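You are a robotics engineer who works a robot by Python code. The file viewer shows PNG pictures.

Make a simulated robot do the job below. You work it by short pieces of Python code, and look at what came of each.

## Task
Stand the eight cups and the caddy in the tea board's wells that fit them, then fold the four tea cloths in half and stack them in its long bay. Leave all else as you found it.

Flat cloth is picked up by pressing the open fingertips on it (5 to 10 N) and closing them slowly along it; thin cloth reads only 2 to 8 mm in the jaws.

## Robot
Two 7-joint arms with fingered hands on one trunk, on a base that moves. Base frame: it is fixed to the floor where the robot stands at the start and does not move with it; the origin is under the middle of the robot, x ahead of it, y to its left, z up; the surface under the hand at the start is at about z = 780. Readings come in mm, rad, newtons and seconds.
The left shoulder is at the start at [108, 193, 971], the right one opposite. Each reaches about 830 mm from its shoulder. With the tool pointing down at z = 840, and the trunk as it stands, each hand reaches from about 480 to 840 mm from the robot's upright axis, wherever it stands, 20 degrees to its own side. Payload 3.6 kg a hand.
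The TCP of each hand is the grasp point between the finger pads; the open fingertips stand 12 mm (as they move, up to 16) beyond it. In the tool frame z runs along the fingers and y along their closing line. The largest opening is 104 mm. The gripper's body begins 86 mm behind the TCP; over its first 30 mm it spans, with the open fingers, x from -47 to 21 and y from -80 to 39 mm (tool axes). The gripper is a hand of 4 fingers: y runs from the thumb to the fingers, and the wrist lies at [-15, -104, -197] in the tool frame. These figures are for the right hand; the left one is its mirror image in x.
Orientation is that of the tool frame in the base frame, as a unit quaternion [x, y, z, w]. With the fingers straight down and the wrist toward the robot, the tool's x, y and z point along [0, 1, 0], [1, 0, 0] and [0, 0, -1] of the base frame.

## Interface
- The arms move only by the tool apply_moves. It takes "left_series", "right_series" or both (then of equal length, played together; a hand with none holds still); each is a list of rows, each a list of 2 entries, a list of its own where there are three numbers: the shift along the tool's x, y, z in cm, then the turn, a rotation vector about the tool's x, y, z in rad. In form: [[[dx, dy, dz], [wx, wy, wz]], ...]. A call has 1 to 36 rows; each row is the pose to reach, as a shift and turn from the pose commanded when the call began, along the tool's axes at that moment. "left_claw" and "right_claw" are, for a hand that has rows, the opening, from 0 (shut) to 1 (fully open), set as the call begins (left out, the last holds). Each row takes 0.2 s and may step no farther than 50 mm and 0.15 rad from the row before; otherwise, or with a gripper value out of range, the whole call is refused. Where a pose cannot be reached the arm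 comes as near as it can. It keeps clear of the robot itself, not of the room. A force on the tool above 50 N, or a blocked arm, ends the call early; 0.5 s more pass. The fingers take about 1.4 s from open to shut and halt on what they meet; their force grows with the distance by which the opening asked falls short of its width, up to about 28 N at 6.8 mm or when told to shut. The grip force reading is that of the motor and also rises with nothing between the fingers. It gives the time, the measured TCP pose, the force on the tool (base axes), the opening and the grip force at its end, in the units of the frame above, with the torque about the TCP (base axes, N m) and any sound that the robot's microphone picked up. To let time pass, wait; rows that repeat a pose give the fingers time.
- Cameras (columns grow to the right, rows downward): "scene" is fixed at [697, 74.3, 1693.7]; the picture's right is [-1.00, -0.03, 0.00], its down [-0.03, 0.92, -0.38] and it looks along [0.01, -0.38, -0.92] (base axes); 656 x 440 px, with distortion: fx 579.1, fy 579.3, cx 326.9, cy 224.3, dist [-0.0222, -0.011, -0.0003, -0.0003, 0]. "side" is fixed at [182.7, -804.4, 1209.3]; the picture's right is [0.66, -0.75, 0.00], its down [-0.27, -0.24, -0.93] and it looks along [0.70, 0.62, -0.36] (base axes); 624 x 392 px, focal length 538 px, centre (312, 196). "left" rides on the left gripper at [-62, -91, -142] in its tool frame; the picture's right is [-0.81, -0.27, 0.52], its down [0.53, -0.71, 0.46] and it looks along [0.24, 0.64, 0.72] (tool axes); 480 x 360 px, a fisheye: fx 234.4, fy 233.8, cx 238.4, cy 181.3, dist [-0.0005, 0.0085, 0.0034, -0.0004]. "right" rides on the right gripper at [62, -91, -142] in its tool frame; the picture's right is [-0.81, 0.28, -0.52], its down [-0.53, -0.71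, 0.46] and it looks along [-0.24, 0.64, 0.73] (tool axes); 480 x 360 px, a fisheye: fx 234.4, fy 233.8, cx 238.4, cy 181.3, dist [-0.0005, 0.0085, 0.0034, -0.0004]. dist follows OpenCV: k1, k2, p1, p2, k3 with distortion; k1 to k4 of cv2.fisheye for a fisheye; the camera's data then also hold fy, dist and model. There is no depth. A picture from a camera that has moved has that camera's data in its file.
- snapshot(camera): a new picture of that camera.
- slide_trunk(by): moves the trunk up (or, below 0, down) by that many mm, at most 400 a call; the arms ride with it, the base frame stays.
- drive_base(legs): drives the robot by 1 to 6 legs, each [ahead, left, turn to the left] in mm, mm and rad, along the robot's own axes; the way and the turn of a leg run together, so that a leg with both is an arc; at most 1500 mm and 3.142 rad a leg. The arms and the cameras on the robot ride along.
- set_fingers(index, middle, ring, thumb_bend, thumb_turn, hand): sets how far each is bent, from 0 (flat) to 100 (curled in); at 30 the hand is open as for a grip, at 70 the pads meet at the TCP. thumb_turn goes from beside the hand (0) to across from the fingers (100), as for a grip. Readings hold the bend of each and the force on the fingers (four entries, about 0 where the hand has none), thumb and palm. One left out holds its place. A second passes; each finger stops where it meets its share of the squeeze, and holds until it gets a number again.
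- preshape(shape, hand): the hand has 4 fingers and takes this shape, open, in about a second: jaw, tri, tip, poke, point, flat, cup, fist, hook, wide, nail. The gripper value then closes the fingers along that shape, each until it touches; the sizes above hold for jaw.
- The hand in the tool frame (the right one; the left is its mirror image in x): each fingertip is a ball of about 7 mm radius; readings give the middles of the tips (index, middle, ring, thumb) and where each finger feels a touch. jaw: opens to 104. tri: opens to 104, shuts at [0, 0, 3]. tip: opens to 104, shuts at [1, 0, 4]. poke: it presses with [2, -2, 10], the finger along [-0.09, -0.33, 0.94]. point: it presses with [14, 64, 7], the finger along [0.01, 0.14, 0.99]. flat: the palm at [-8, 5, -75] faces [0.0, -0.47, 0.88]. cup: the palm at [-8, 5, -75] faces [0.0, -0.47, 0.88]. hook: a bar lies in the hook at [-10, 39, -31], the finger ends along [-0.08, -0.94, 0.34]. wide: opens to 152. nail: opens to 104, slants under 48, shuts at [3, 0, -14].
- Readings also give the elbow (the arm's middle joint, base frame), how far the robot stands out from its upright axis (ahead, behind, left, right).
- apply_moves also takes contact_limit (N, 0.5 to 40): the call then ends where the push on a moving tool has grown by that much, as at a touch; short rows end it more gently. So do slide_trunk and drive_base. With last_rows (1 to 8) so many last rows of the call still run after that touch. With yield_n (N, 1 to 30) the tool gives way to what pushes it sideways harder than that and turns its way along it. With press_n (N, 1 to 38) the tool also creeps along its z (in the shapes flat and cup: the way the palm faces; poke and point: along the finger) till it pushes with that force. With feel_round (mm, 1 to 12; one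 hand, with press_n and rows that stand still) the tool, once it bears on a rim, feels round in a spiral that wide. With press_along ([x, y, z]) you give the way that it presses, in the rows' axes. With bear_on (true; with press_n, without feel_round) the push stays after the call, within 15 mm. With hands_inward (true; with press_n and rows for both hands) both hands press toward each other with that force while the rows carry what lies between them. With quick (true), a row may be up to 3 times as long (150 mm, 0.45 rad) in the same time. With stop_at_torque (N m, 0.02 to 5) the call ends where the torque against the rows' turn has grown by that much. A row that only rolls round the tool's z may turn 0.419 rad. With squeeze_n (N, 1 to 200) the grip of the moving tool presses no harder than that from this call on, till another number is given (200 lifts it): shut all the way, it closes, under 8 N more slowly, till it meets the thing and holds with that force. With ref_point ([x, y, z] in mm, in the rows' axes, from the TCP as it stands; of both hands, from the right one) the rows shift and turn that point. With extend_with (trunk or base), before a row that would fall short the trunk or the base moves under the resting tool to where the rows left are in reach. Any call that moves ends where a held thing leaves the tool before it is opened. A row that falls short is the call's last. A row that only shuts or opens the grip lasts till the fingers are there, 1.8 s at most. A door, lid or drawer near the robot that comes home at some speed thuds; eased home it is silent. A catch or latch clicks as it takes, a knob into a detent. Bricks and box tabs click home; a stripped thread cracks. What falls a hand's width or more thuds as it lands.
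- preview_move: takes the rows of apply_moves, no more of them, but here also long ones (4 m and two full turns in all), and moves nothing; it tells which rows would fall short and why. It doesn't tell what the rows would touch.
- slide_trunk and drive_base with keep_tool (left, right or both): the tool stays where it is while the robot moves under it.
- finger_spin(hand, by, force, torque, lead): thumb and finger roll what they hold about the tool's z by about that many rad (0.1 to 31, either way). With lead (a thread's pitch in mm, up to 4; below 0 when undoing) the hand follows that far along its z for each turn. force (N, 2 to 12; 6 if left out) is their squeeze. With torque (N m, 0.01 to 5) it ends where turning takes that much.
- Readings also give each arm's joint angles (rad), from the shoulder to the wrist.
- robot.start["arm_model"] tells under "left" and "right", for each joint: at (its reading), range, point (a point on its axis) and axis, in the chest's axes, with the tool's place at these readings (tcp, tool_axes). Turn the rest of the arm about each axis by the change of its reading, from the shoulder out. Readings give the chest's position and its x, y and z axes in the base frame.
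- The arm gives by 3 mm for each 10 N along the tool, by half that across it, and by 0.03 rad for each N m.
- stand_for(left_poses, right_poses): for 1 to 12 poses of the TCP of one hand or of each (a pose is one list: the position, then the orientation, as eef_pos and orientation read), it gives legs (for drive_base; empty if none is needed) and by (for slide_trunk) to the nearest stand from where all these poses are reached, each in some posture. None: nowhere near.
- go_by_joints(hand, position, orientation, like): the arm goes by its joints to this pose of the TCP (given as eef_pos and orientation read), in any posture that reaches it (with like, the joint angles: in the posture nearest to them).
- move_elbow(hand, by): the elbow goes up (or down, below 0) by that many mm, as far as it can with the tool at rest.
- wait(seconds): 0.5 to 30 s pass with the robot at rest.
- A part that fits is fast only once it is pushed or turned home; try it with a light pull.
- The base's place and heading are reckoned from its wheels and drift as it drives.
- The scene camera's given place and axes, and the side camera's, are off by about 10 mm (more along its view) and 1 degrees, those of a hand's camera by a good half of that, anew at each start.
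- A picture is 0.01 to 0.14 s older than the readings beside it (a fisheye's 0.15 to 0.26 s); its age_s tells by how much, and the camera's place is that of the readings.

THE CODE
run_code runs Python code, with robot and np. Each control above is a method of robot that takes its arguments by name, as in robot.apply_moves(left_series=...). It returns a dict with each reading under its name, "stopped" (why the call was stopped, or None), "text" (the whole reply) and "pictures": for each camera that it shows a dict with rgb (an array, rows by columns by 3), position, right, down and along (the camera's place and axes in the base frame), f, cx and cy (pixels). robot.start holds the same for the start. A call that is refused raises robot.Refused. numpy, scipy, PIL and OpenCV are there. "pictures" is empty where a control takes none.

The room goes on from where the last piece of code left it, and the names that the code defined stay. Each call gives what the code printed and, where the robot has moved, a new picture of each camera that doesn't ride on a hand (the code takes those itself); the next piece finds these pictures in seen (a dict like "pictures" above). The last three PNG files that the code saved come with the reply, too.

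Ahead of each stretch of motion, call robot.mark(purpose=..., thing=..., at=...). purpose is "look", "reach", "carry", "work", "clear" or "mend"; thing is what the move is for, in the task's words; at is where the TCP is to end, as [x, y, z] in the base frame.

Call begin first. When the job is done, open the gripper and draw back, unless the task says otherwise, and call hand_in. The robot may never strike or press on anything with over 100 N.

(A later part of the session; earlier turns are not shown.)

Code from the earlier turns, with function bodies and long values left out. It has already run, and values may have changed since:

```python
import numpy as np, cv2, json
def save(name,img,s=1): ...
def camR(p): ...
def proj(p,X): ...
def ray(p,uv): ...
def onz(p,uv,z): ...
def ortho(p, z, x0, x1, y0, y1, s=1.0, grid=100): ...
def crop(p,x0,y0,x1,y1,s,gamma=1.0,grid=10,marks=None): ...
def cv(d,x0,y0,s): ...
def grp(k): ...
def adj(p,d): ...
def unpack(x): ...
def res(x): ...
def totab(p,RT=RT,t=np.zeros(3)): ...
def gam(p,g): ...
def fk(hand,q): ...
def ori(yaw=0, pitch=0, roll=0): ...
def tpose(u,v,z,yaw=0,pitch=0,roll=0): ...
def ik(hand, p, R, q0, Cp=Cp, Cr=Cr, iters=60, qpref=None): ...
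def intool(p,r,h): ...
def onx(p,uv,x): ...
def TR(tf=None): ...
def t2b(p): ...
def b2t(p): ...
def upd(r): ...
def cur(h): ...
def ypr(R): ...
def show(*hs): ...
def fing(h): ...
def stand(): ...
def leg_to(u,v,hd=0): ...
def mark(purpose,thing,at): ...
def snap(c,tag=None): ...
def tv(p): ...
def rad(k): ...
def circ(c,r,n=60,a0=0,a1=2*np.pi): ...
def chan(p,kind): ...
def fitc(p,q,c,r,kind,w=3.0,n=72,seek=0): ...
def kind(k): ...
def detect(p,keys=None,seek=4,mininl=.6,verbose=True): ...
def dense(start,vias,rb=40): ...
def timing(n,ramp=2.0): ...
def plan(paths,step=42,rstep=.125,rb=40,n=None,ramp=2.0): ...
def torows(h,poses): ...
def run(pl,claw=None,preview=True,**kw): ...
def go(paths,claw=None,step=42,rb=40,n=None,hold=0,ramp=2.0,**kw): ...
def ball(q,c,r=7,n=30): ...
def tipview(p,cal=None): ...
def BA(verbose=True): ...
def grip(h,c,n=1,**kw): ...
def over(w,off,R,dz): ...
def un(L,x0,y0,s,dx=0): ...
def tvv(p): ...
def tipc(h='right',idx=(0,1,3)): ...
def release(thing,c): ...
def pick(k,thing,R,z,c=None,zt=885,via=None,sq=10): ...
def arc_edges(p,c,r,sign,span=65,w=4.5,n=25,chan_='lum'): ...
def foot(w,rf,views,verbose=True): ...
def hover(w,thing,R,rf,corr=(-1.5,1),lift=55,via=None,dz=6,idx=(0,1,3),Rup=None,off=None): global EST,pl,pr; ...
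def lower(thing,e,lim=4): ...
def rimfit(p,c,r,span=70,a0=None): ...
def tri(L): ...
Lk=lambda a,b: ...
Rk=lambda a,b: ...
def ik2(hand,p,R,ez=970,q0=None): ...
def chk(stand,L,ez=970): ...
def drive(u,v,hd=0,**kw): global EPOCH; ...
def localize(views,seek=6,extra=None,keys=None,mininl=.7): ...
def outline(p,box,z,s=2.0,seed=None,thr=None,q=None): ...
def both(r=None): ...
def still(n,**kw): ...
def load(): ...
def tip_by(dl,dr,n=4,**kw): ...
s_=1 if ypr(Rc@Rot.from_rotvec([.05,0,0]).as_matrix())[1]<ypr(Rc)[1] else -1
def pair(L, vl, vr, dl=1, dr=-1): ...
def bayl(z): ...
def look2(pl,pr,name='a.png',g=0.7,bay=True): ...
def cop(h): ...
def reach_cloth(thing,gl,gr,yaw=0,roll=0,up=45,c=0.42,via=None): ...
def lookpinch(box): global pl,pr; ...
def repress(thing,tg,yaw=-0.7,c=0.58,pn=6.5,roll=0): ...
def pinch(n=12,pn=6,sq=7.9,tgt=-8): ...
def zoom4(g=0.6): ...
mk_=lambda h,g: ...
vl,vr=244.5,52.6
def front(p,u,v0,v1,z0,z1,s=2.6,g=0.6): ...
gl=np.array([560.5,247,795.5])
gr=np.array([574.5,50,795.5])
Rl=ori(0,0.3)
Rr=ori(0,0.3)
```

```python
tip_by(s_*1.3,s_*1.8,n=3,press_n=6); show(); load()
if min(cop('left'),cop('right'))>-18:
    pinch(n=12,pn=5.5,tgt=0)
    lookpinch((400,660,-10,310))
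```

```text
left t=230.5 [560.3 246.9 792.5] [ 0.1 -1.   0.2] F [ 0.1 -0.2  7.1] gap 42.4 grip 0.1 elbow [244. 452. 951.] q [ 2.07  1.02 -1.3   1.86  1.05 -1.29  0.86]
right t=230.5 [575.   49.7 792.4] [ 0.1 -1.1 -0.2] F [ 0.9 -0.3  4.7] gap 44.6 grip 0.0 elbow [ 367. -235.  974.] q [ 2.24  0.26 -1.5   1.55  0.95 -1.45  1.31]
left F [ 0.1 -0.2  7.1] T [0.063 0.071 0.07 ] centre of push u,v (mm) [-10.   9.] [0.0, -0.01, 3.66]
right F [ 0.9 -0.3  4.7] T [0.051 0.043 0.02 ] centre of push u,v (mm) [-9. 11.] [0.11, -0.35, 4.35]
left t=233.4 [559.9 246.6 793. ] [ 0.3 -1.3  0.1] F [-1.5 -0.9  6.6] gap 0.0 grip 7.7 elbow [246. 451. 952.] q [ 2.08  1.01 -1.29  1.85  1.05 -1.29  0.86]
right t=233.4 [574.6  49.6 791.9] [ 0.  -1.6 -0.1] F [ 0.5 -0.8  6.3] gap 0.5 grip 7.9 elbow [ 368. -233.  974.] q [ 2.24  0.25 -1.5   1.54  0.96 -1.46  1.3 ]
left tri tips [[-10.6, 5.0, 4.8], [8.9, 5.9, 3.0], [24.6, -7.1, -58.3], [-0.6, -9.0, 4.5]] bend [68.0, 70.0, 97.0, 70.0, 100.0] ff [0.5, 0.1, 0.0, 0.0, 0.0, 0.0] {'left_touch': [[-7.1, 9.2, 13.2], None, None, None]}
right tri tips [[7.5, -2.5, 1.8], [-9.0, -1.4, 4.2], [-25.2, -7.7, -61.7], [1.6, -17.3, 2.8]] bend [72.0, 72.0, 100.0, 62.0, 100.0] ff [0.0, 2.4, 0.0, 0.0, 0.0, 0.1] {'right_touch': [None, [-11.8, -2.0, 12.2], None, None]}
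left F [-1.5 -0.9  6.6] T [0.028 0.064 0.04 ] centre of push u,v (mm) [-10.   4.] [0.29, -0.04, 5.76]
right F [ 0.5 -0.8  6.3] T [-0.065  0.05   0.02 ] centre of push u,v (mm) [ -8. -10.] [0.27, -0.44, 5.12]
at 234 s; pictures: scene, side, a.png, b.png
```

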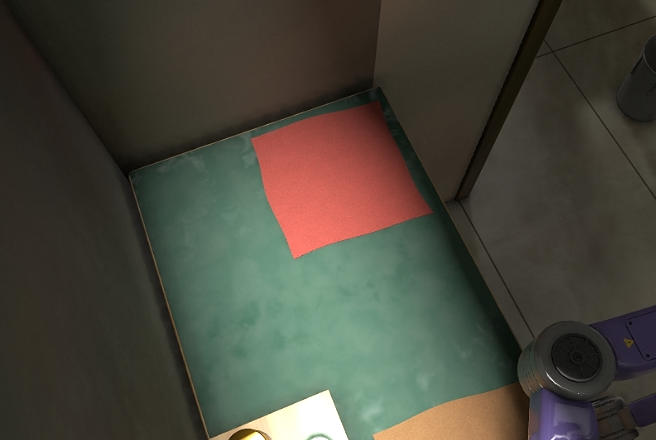

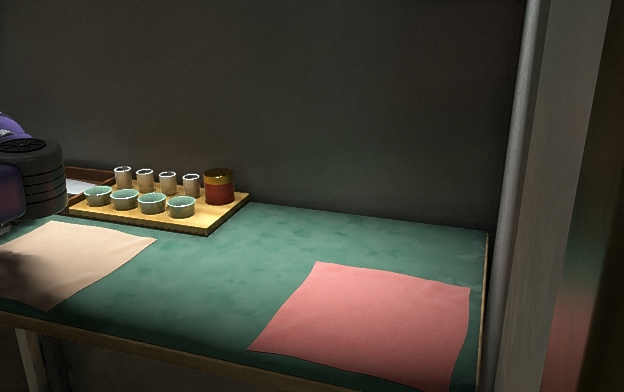

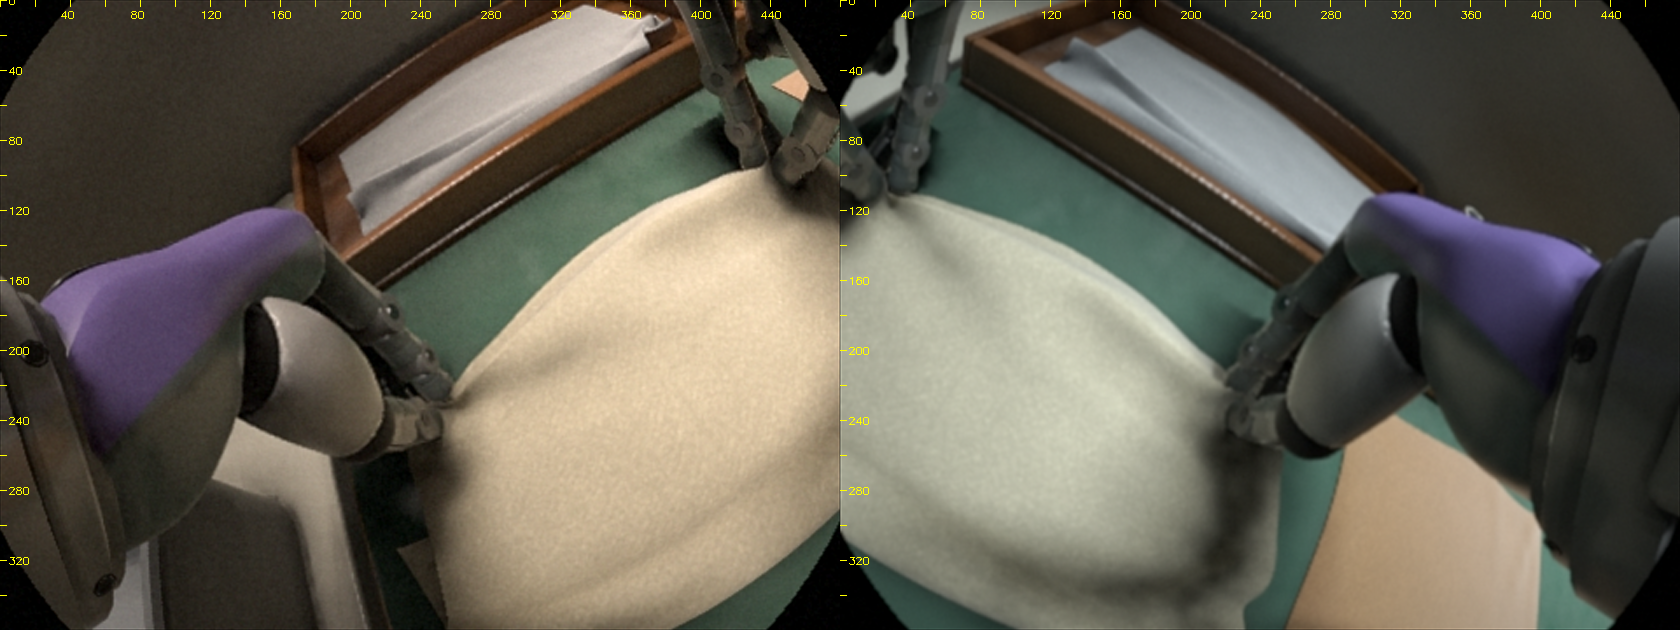

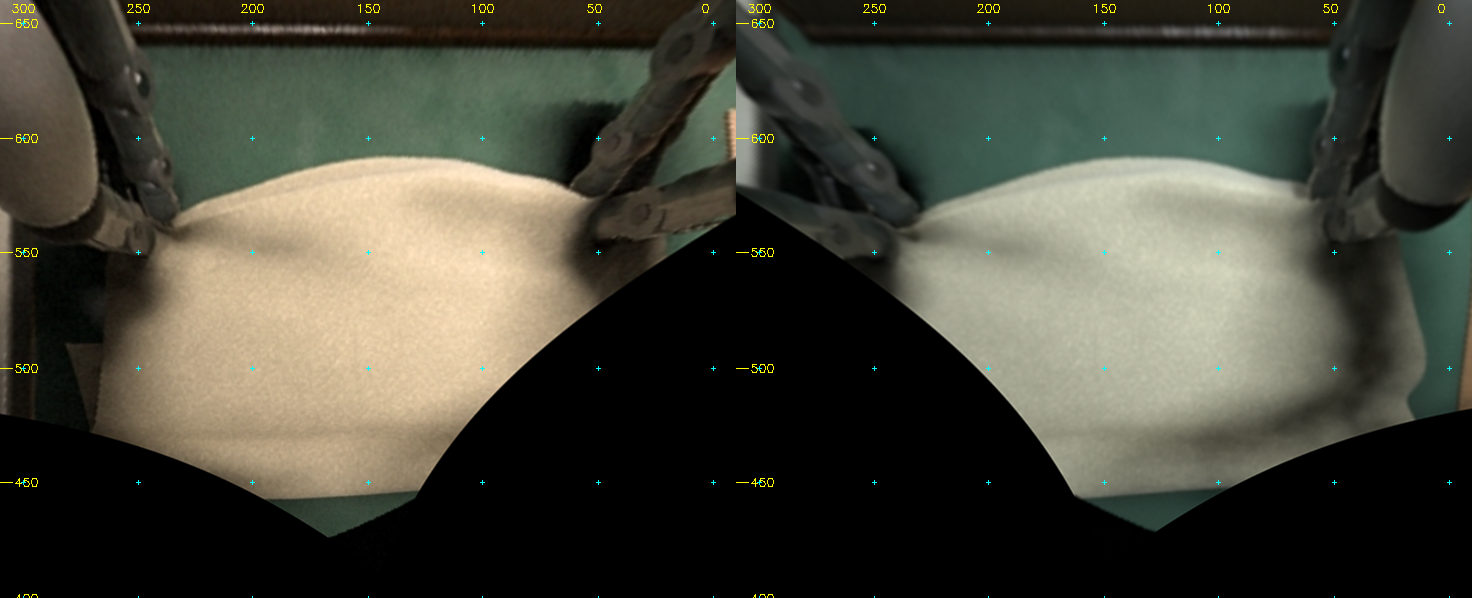

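```python
def slowlift(ds=(1.2,2.2,2.6,3,4,7,12,19,25,29,29),**kw):
    P={h:cur(h) for h in('left','right')}
    run({h:[(P[h][0]+[0,0,d],P[h][1]) for d in ds] for h in P},preview=False,**kw); both()
mark('mend','cream tea cloth',cur('right')[0]+[0,0,29])
slowlift()
lookpinch((400,660,-10,310))
```

```text
left t=236.1 [560.7 246.7 818.6] [ 0.1 -1.4 -0. ] F [-0.3 -0.6 -0.1] gap 0.0 grip 8.1 elbow [248. 450. 960.] q [ 2.12  1.   -1.26  1.84  1.1  -1.35  0.83]
right t=236.1 [574.8  49.9 817.4] [ 0.  -1.7 -0. ] F [ 0.1 -0.1 -0.2] gap 0.0 grip 7.4 elbow [ 368. -232.  986.] q [ 2.27  0.25 -1.47  1.53  1.   -1.5   1.27]
left tri tips [[-9.0, 4.6, 4.7], [8.0, 6.6, 3.5], [24.9, -4.3, -65.8], [-0.6, -9.0, 4.5]] bend [68.0, 71.0, 100.0, 70.0, 100.0] ff [0.0, 0.0, 0.1, 0.0, 0.0, 0.0] {'left_touch': [[-7.1, 9.2, 13.2], None, None, None]}
right tri tips [[8.4, -1.8, 3.8], [-8.8, -1.9, 3.1], [-25.6, -4.1, -66.0], [0.7, -15.0, 2.1]] bend [72.0, 72.0, 100.0, 64.0, 100.0] ff [0.1, 0.1, 0.1, 0.0, 0.1, 0.0] {'right_touch': [None, [-11.8, -2.0, 12.2], None, None]}
at 236 s; pictures: scene, side, a.png, b.png
```

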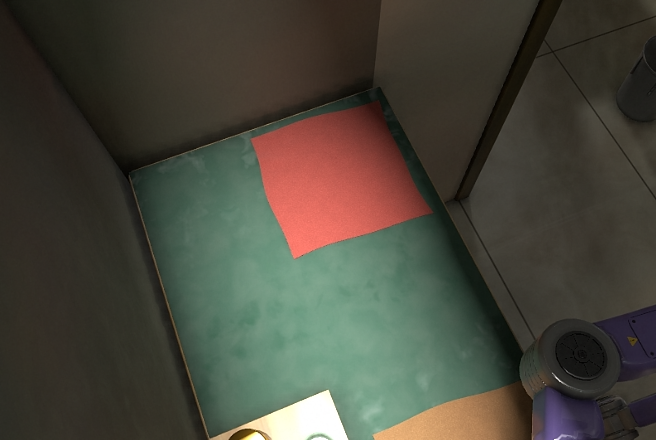

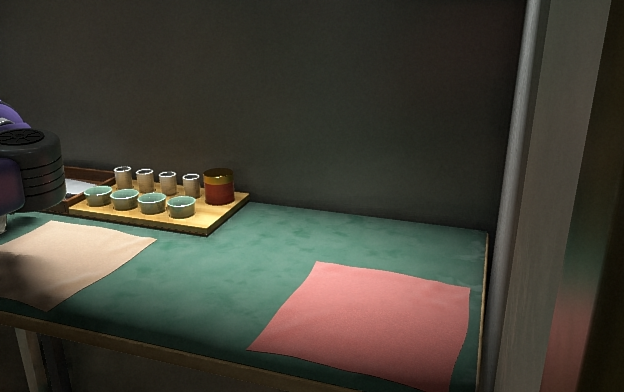

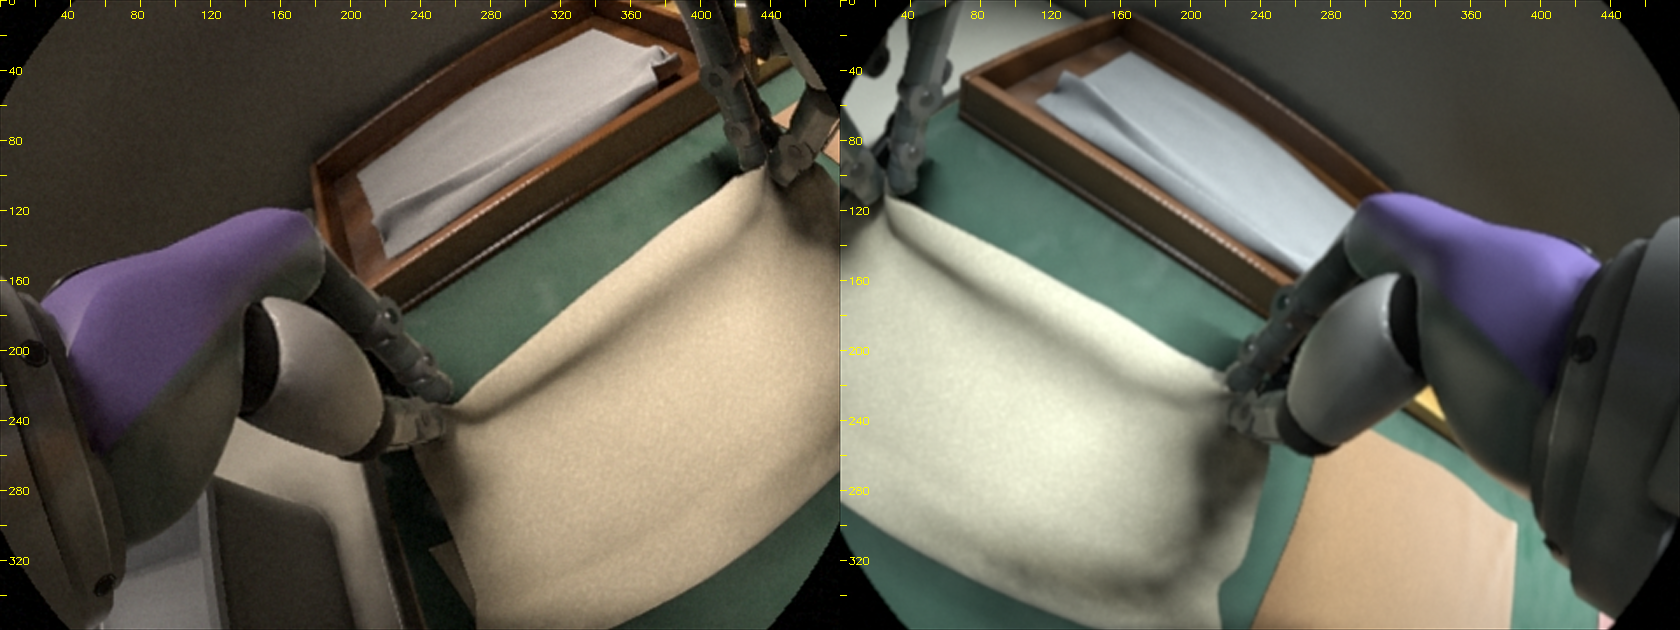

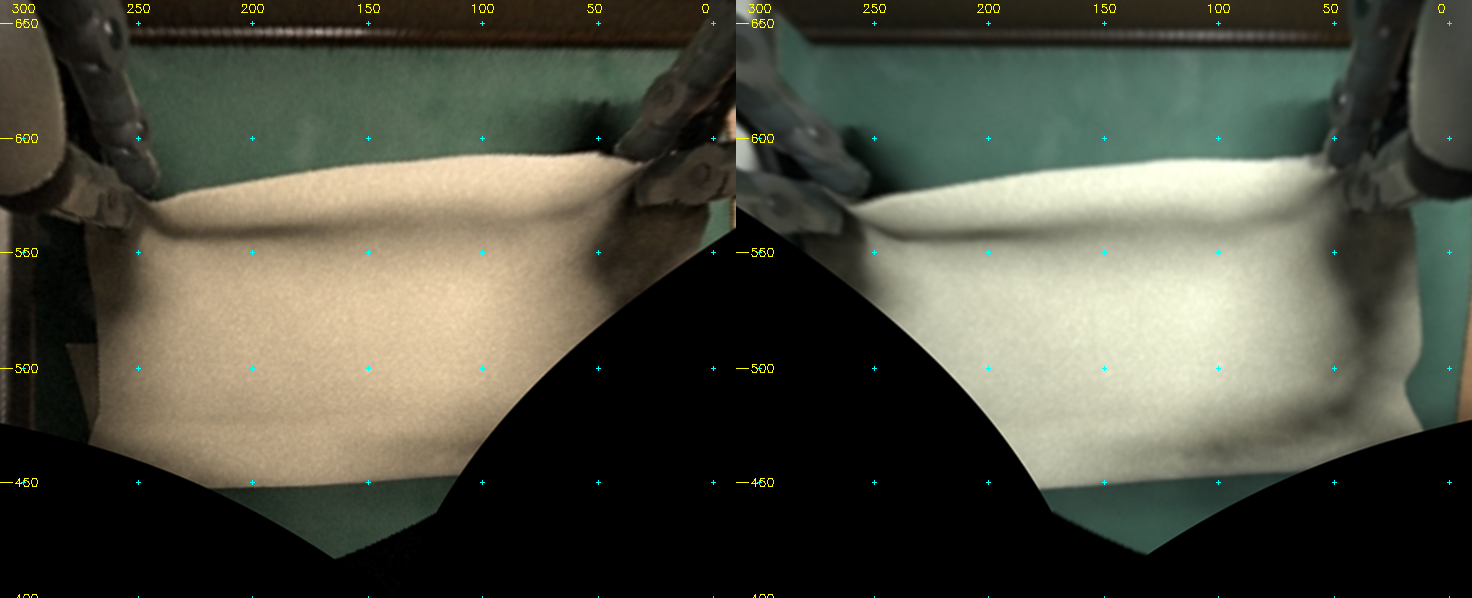

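```python
vl,vr=245.8,50.6
mark('carry','cream tea cloth',[600,vr-24,1068])
go(pair([(556,0,900,2,30),(548,-8,1045,18,40),(600,-24,1068,26)],vl,vr,dl=-3,dr=3),step=26,ramp=3,hold=2); both()
pr=snap('right','hang'); pl=snap('left','hang'); look2(pl,pr,bay=False,g=0.6)
save('b.png',np.hstack([front(p,600,-30,290,790,1100) for p in (pl,pr)]))
```

```text
left t=239.8 [ 596.5  222.9 1068. ] [-0.2 25.8  0.2] F [-0.1 -0.1 -0.8] gap 0.0 grip 8.2 elbow [ 269.  426. 1035.] q [ 2.45  0.88 -1.09  1.78  1.   -1.43  0.8 ]
right t=239.8 [ 602.9   26.1 1068.2] [ 0.2 26.3 -0.3] F [-0.3 -0.1 -0.2] gap 0.0 grip 8.4 elbow [ 341. -249. 1097.] q [ 2.63  0.3  -1.34  1.56  0.88 -1.54  1.19]
left tri tips [[-9.0, 4.6, 4.7], [8.0, 6.6, 3.5], [24.9, -4.3, -65.8], [-0.6, -9.0, 4.5]] bend [68.0, 71.0, 100.0, 70.0, 100.0] ff [0.0, 0.0, 0.0, 0.1, 0.0, 0.1] {'left_touch': [[-7.1, 9.2, 13.2], None, None, None]}
right tri tips [[7.7, -0.8, 3.1], [-8.3, -2.8, 3.8], [-25.6, -4.1, -66.0], [0.7, -14.5, 2.1]] bend [71.0, 72.0, 100.0, 64.0, 100.0] ff [0.0, 0.1, 0.1, 0.0, 0.0, 0.0] {'right_touch': [None, [-11.8, -2.0, 12.2], None, None]}
at 241 s; pictures: scene, side, a.png, b.png
```

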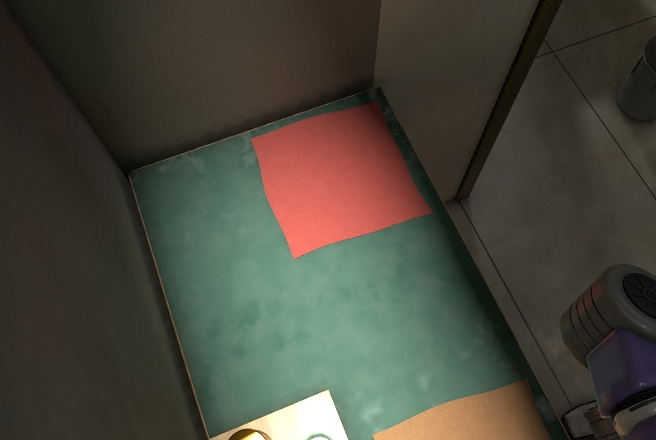

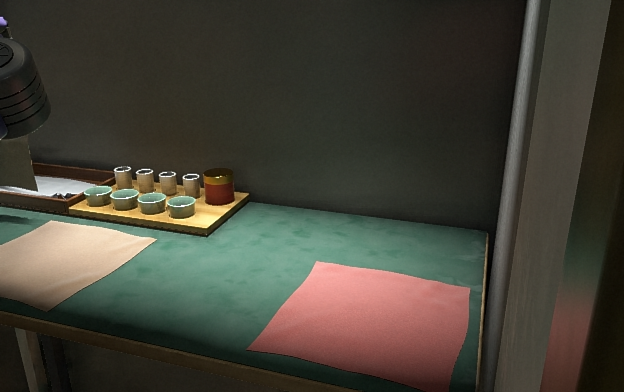

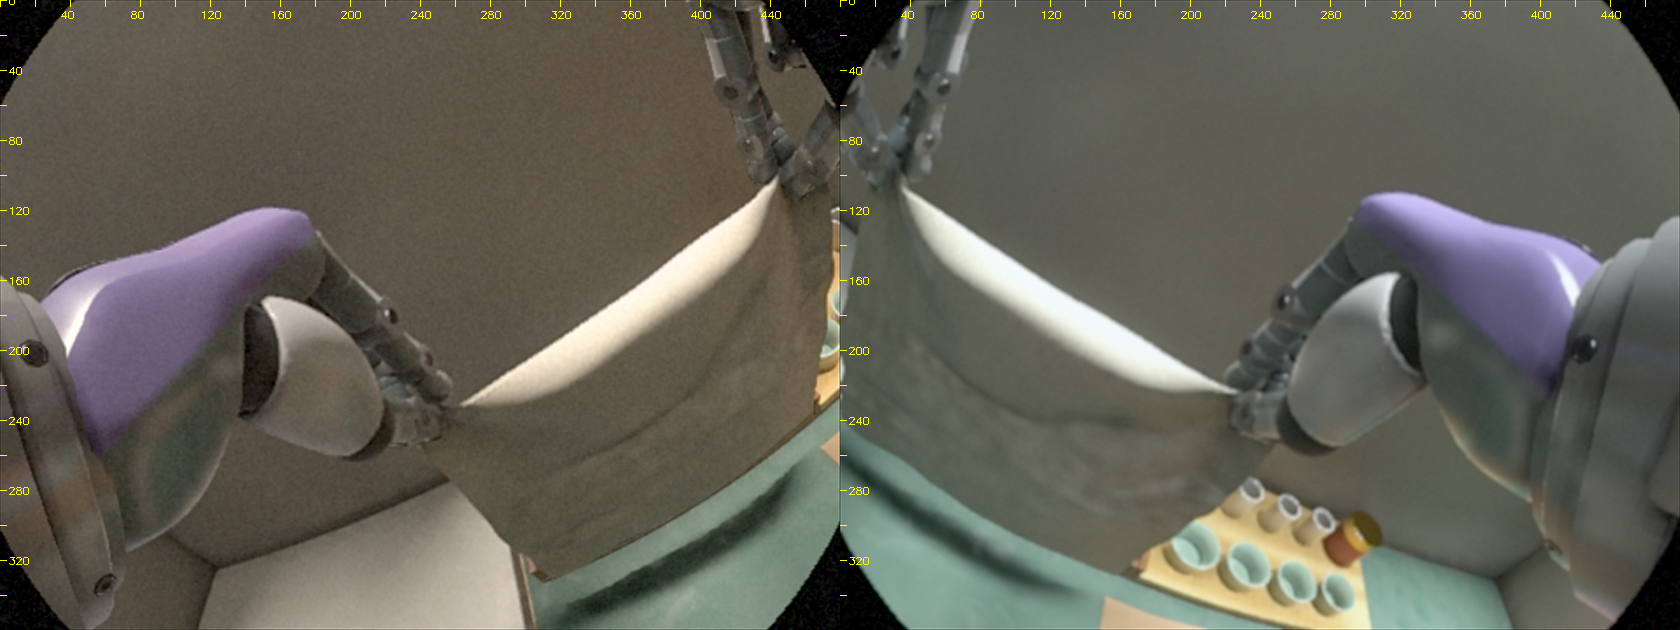

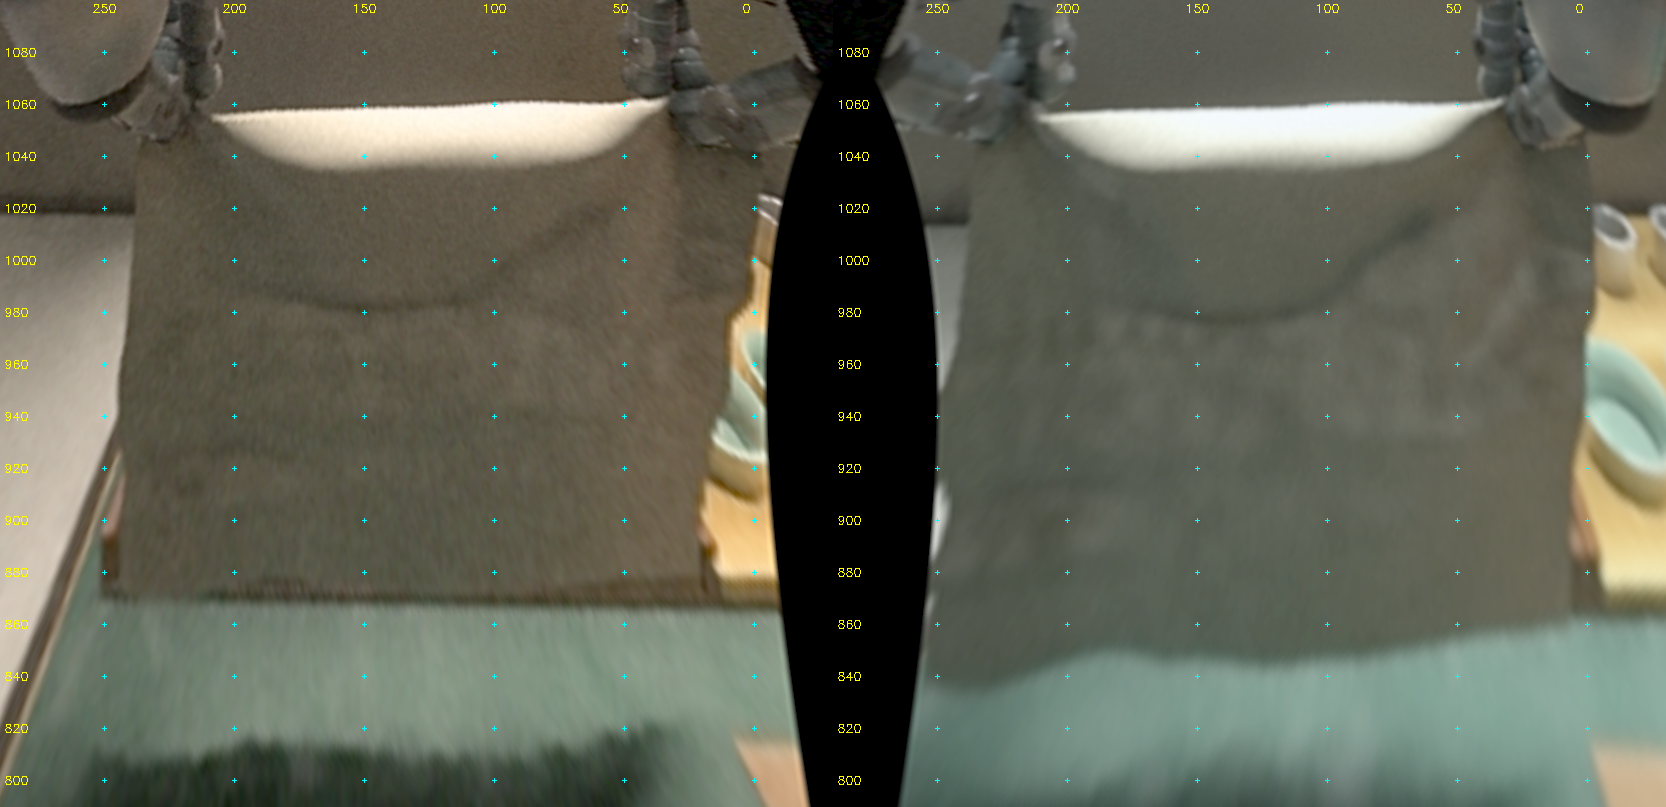

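```python
pr=snap('right','hang'); pl=snap('left','hang'); s=snap('side','x')
save('b.png',np.hstack([front(p,600,-30,290,790,1100) for p in (pl,pr)]))
save('c.png',crop(s,0,110,120,240,6,0.6,10))
print(pl.get('age_s'),pr.get('age_s'))
```

```text
0.206 0.163
at 242 s; pictures: b.png, c.png
```

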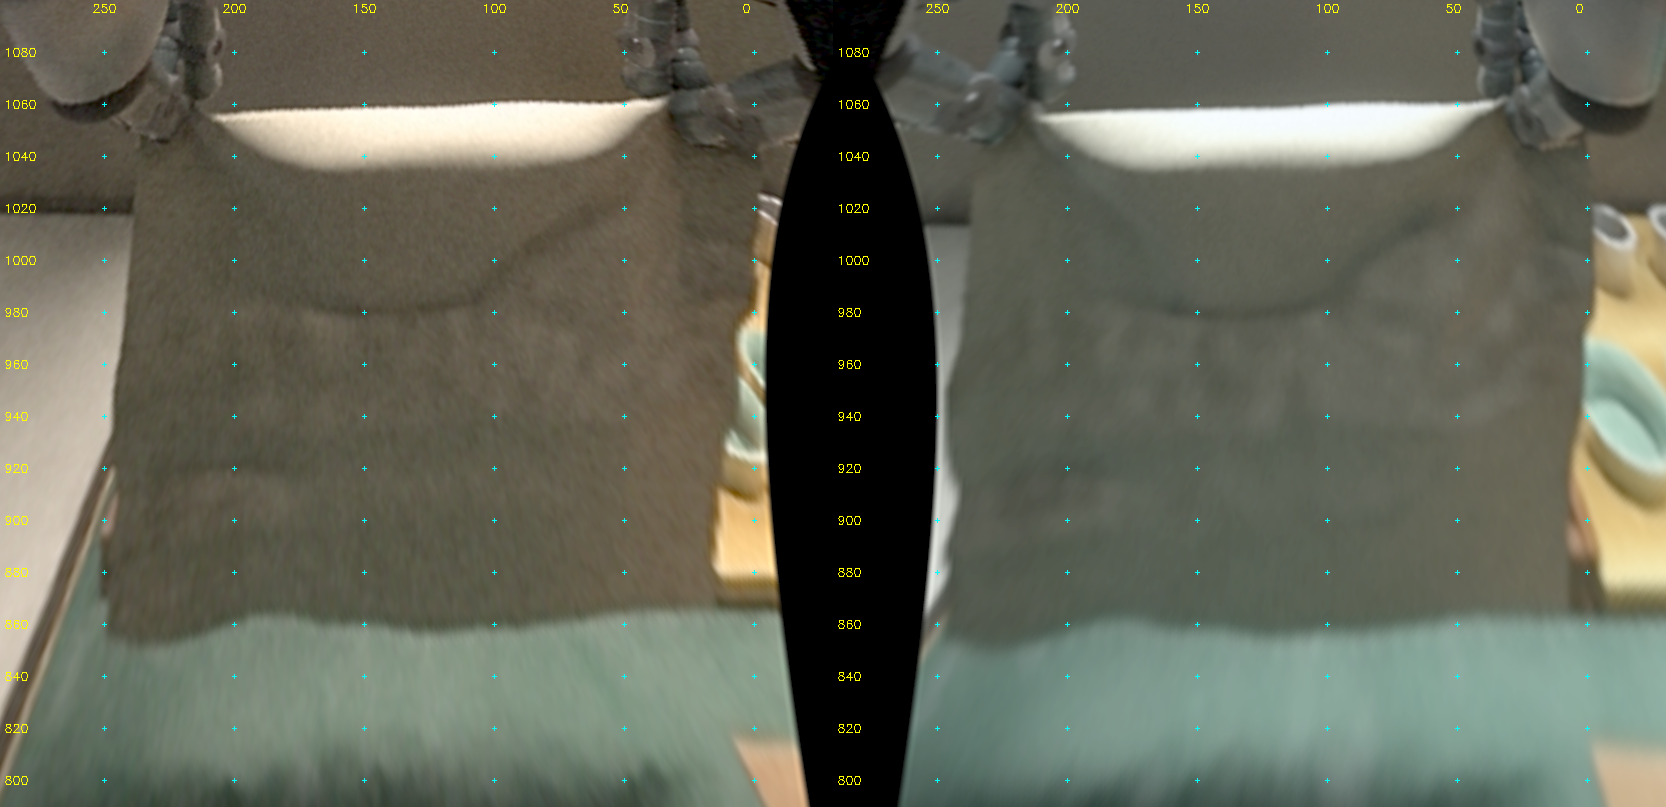

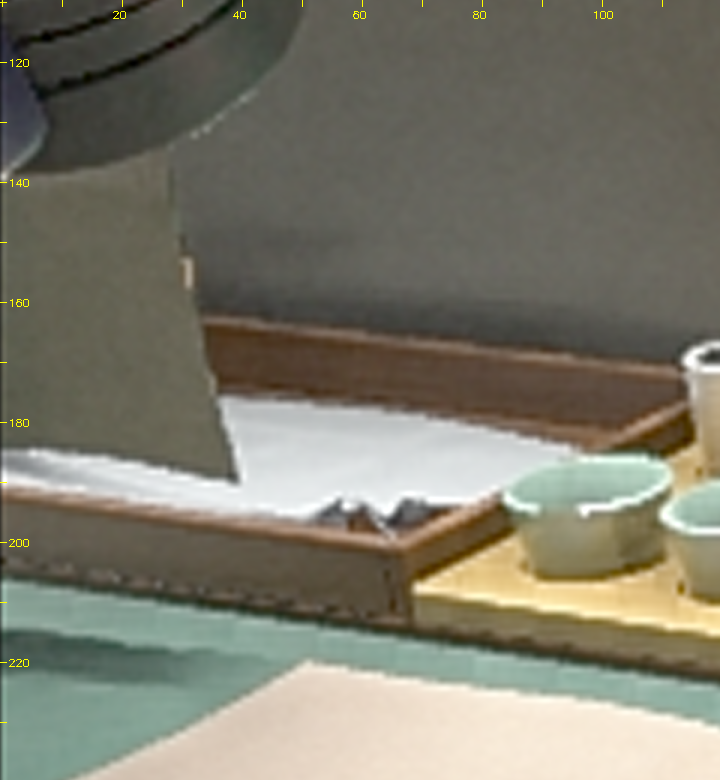

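```python
pr=snap('right','hang'); pl=snap('left','hang'); s=snap('side','x')
save('c.png',np.hstack([crop(s,10,160,70,220,9,0.6,10),crop(pr,150,300,210,360,9,0.6,10),crop(pl,420,215,480,275,9,0.6,10)]))
```

```text
at 242 s; pictures: c.png
```

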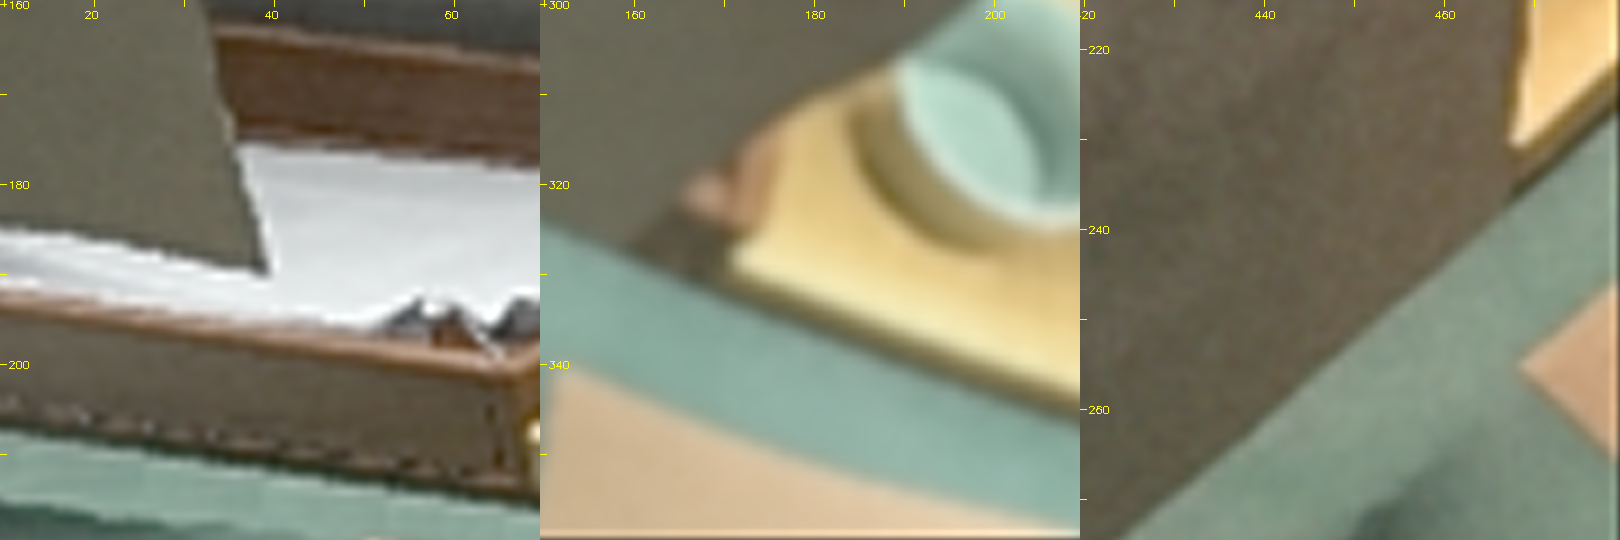

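```python
print(tri([(s,(39.6,190.2)),(pr,(158,327)),(pl,(467,237))]), tri([(s,(39.6,190.2)),(pr,(158,327))]))
PLAY=pair([(700,-25,1060,30,60),(796,-25,1040,34,22),(796,-25,1002,32,12),(760,-25,982,28,20),(715,-25,934,22,20),(668,-25,884,16)],vl,vr,dl=-3,dr=3)
pl_=plan(PLAY,step=22,ramp=4); print(len(pl_['left']))
print(robot.preview_move(**{h+'_series':torows(h,v) for h,v in pl_.items()})['text'])
```

```text
[611.70969683   1.9307712  841.6854156 ] [611.40925968   1.79710973 841.74021323]
22
every row is in reach
left fingertips at the last pose, as now bent (base frame): [[534.0, 466.0, 881.0], [528.0, 482.0, 883.0], [495.0, 486.0, 947.0], [519.0, 469.0, 878.0]]
right fingertips at the last pose, as now bent (base frame): [[604.0, 301.0, 880.0], [609.0, 285.0, 880.0], [597.0, 262.0, 946.0], [595.0, 290.0, 878.0]]
at 242 s; pictures: scene, side
```

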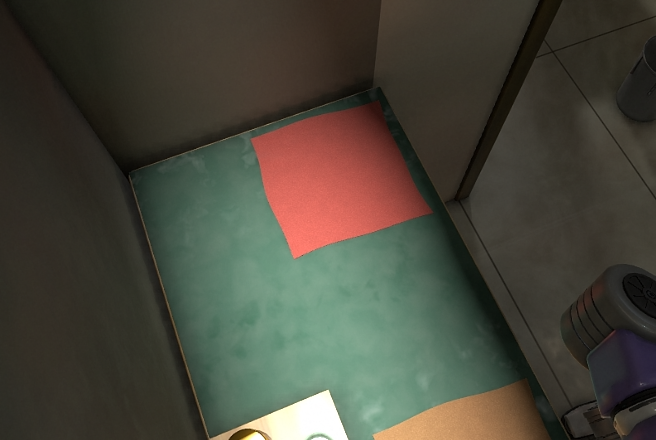

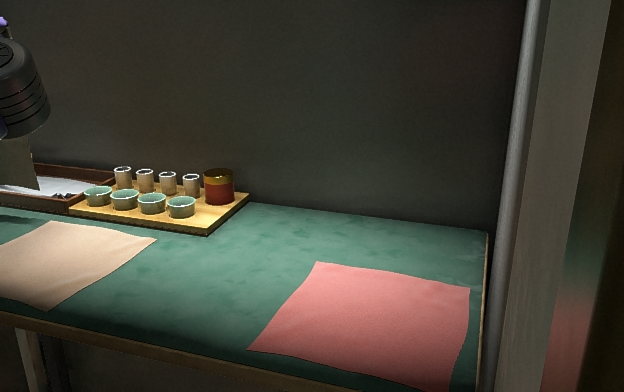

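```python
mark('carry','cream tea cloth',[665,vr-25,899])
PLAY=pair([(700,-25,1064,30,60),(793,-25,1052,34,22),(793,-25,1018,32,10),(768,-25,999,29,20),(720,-25,958,23,20),(674,-25,916,17,12),(665,-25,899,15)],vl,vr,dl=-3,dr=3)
go(PLAY,step=19,ramp=4,hold=1); both()
lookpinch((620,860,-40,290))
```

```text
left t=247.9 [662.9 220.4 898.8] [ 0.3 15.4 -0.2] F [-0.3  0.  -0.7] gap 0.0 grip 7.9 elbow [294. 407. 975.] q [ 2.19  0.8  -1.22  1.6   0.9  -1.22  0.8 ]
right t=247.9 [667.1  24.7 898.4] [-0.4 15.   0. ] F [-0.1 -0.1 -0.1] gap 0.0 grip 8.2 elbow [ 366. -232. 1015.] q [ 2.36  0.25 -1.46  1.36  0.82 -1.33  1.16]
left tri tips [[-9.0, 4.6, 4.7], [8.0, 6.6, 3.5], [24.9, -4.3, -65.8], [-0.6, -9.0, 4.5]] bend [68.0, 71.0, 100.0, 70.0, 100.0] ff [0.0, 0.1, 0.0, 0.1, 0.0, 0.0] {'left_touch': [[-7.1, 9.2, 13.2], None, None, None]}
right tri tips [[7.7, -0.8, 3.1], [-8.3, -2.8, 3.8], [-25.6, -4.1, -66.0], [0.7, -14.5, 2.1]] bend [71.0, 72.0, 100.0, 64.0, 100.0] ff [0.1, 0.0, 0.1, 0.1, 0.0, 0.0] {'right_touch': [None, [-11.8, -2.0, 12.2], None, None]}
at 248 s; pictures: scene, side, a.png, b.png
```

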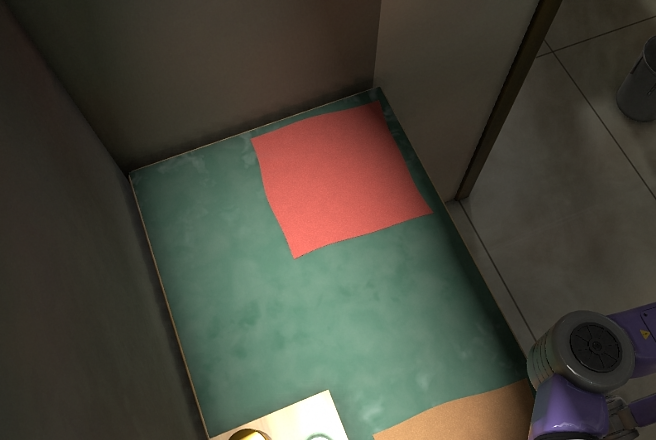

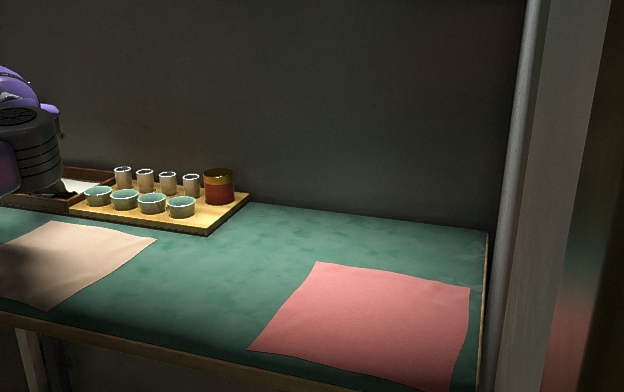

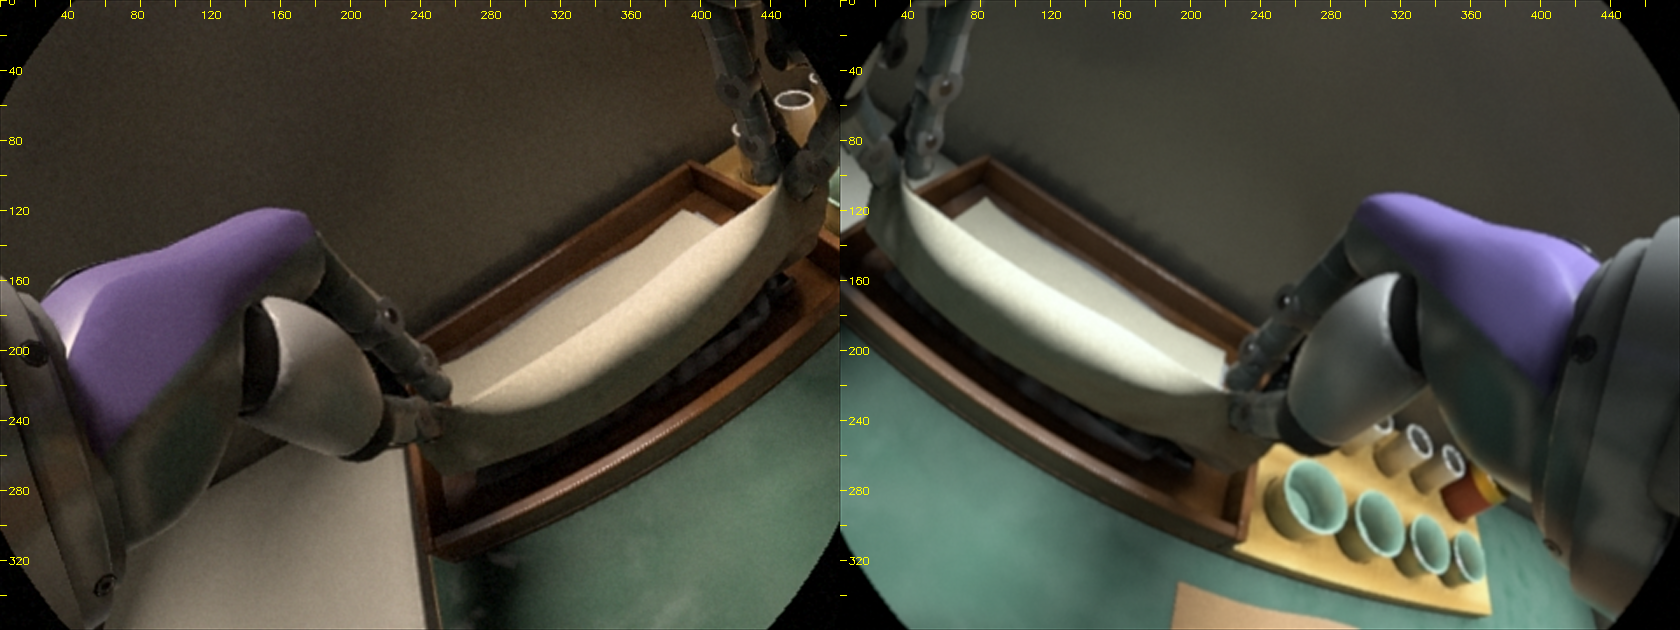

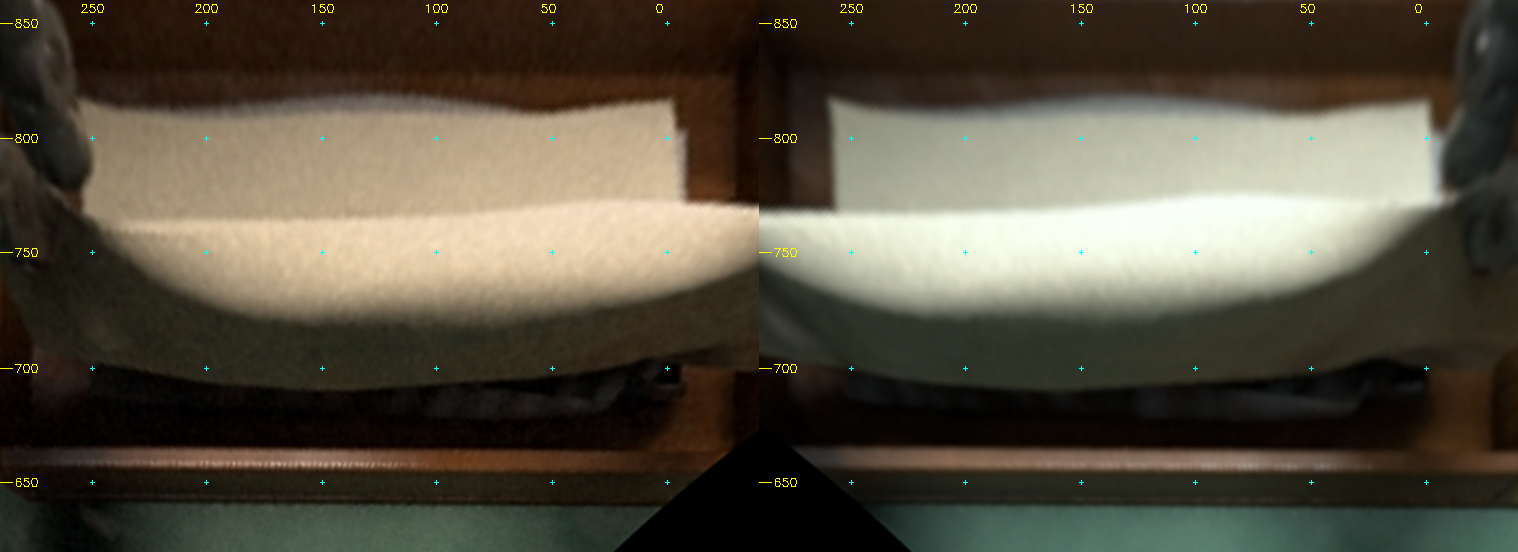

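```python
mark('work','cream tea cloth',[764,vr-24,812])
go(pair([(675,-24,887,14,10),(708,-24,862,12,20),(742,-24,832,10,15),(764,-24,812,8)],vl,vr,dl=-3,dr=3),step=15,ramp=2,hold=1); both()
lookpinch((620,860,-40,290))
```

```text
Traceback (most recent call last):
  File "code101", line 2, in <module>
    go(pair([(675,-24,887,14,10),(708,-24,862,12,20),(742,-24,832,10,15),(764,-24,812,8)],vl,vr,dl=-3,dr=3),step=15,ramp=2,hold=1); both()
    ~~^^^^^^^^^^^^^^^^^^^^^^^^^^^^^^^^^^^^^^^^^^^^^^^^^^^^^^^^^^^^^^^^^^^^^^^^^^^^^^^^^^^^^^^^^^^^^^^^^^^^^^^^^^^^^^^^^^^^^^^^^^^^
  File "code13", line 84, in go
    return run(pl,claw,**kw)
  File "code13", line 75, in run
    if not t.startswith('every row is in reach'): raise RuntimeError(t)
                                                  ^^^^^^^^^^^^^^^^^^^^^
RuntimeError: right hand would fall short: row 10, 11, 12 (row 10: the arm is stretched; short by 3.0 mm and 0.0 rad; the last pose is in reach with the trunk moved by -50.0 mm; with extend_with the robot looks for a place from which the rows are in reach)
left fingertips at the last pose, as now bent (base frame): [[620.0, 505.0, 808.0], [614.0, 521.0, 810.0], [590.0, 529.0, 877.0], [605.0, 508.0, 807.0]]
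right fingertips at the last pose, as now bent (base frame): [[691.0, 341.0, 809.0], [696.0, 325.0, 808.0], [693.0, 306.0, 877.0], [682.0, 330.0, 808.0]]
at 248 s; pictures: scene, side
```

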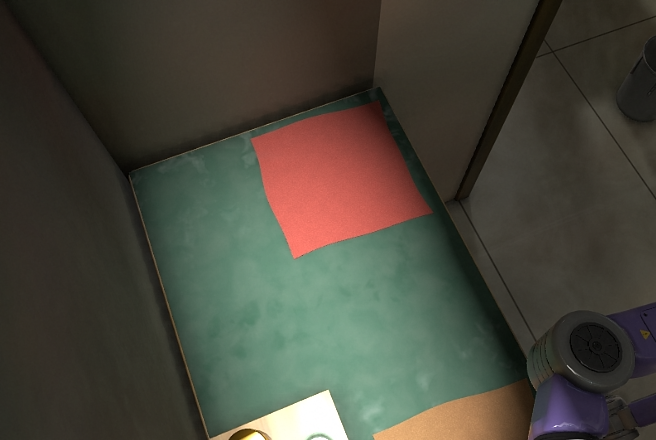

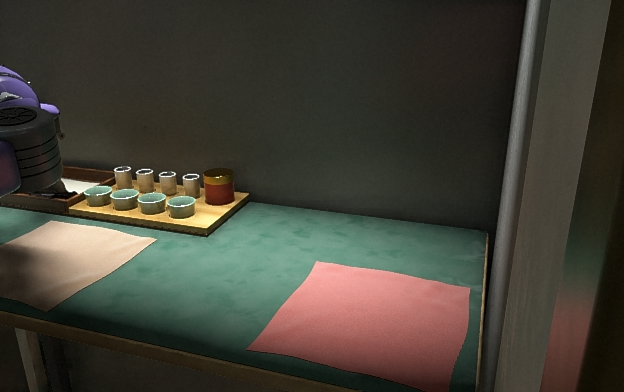

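```python
for pe in (15,18,21):
    PL=pair([(675,-24,887,15,10),(708,-24,862,15,20),(742,-24,832,(15+pe)/2,15),(764,-24,812,pe)],vl,vr,dl=-3,dr=3)
    pl_=plan(PL,step=15,ramp=2)
    t=robot.preview_move(**{h+'_series':torows(h,v) for h,v in pl_.items()})['text']; print(pe,t.split('\n')[0])
    if t.startswith('every'): break
else: raise SystemExit
mark('work','cream tea cloth',[764,vr-24,812])
go(PL,step=15,ramp=2,hold=1); both()
lookpinch((620,860,-40,290))
```

```text
15 every row is in reach
left t=250.7 [760.2 221.8 812.7] [-0.1 14.8  0.2] F [-0.2  0.2  0.4] gap 0.0 grip 8.2 elbow [339. 336. 946.] q [ 2.11  0.53 -1.27  1.02  0.9  -0.9   0.58]
right t=250.7 [766.4  27.1 812.4] [ 0.2 14.8 -0.1] F [-0.4 -0.1  0.9] gap 0.0 grip 7.9 elbow [ 368. -138.  969.] q [ 2.21 -0.05 -1.44  0.6   0.81 -0.92  0.85]
left tri tips [[-9.0, 4.6, 4.7], [8.0, 6.6, 3.5], [24.9, -4.3, -65.8], [-0.6, -9.0, 4.5]] bend [68.0, 71.0, 100.0, 70.0, 100.0] ff [0.0, 0.0, 0.0, 0.1, 0.0, 0.1] {'left_touch': [[-7.1, 9.2, 13.2], None, None, None]}
right tri tips [[7.7, -0.8, 3.1], [-8.3, -2.8, 3.8], [-25.6, -4.1, -66.0], [0.7, -14.5, 2.1]] bend [71.0, 72.0, 100.0, 64.0, 100.0] ff [0.0, 0.1, 0.0, 0.1, 0.0, 0.0] {'right_touch': [None, [-11.8, -2.0, 12.2], None, None]}
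at 251 s; pictures: scene, side, a.png, b.png
```

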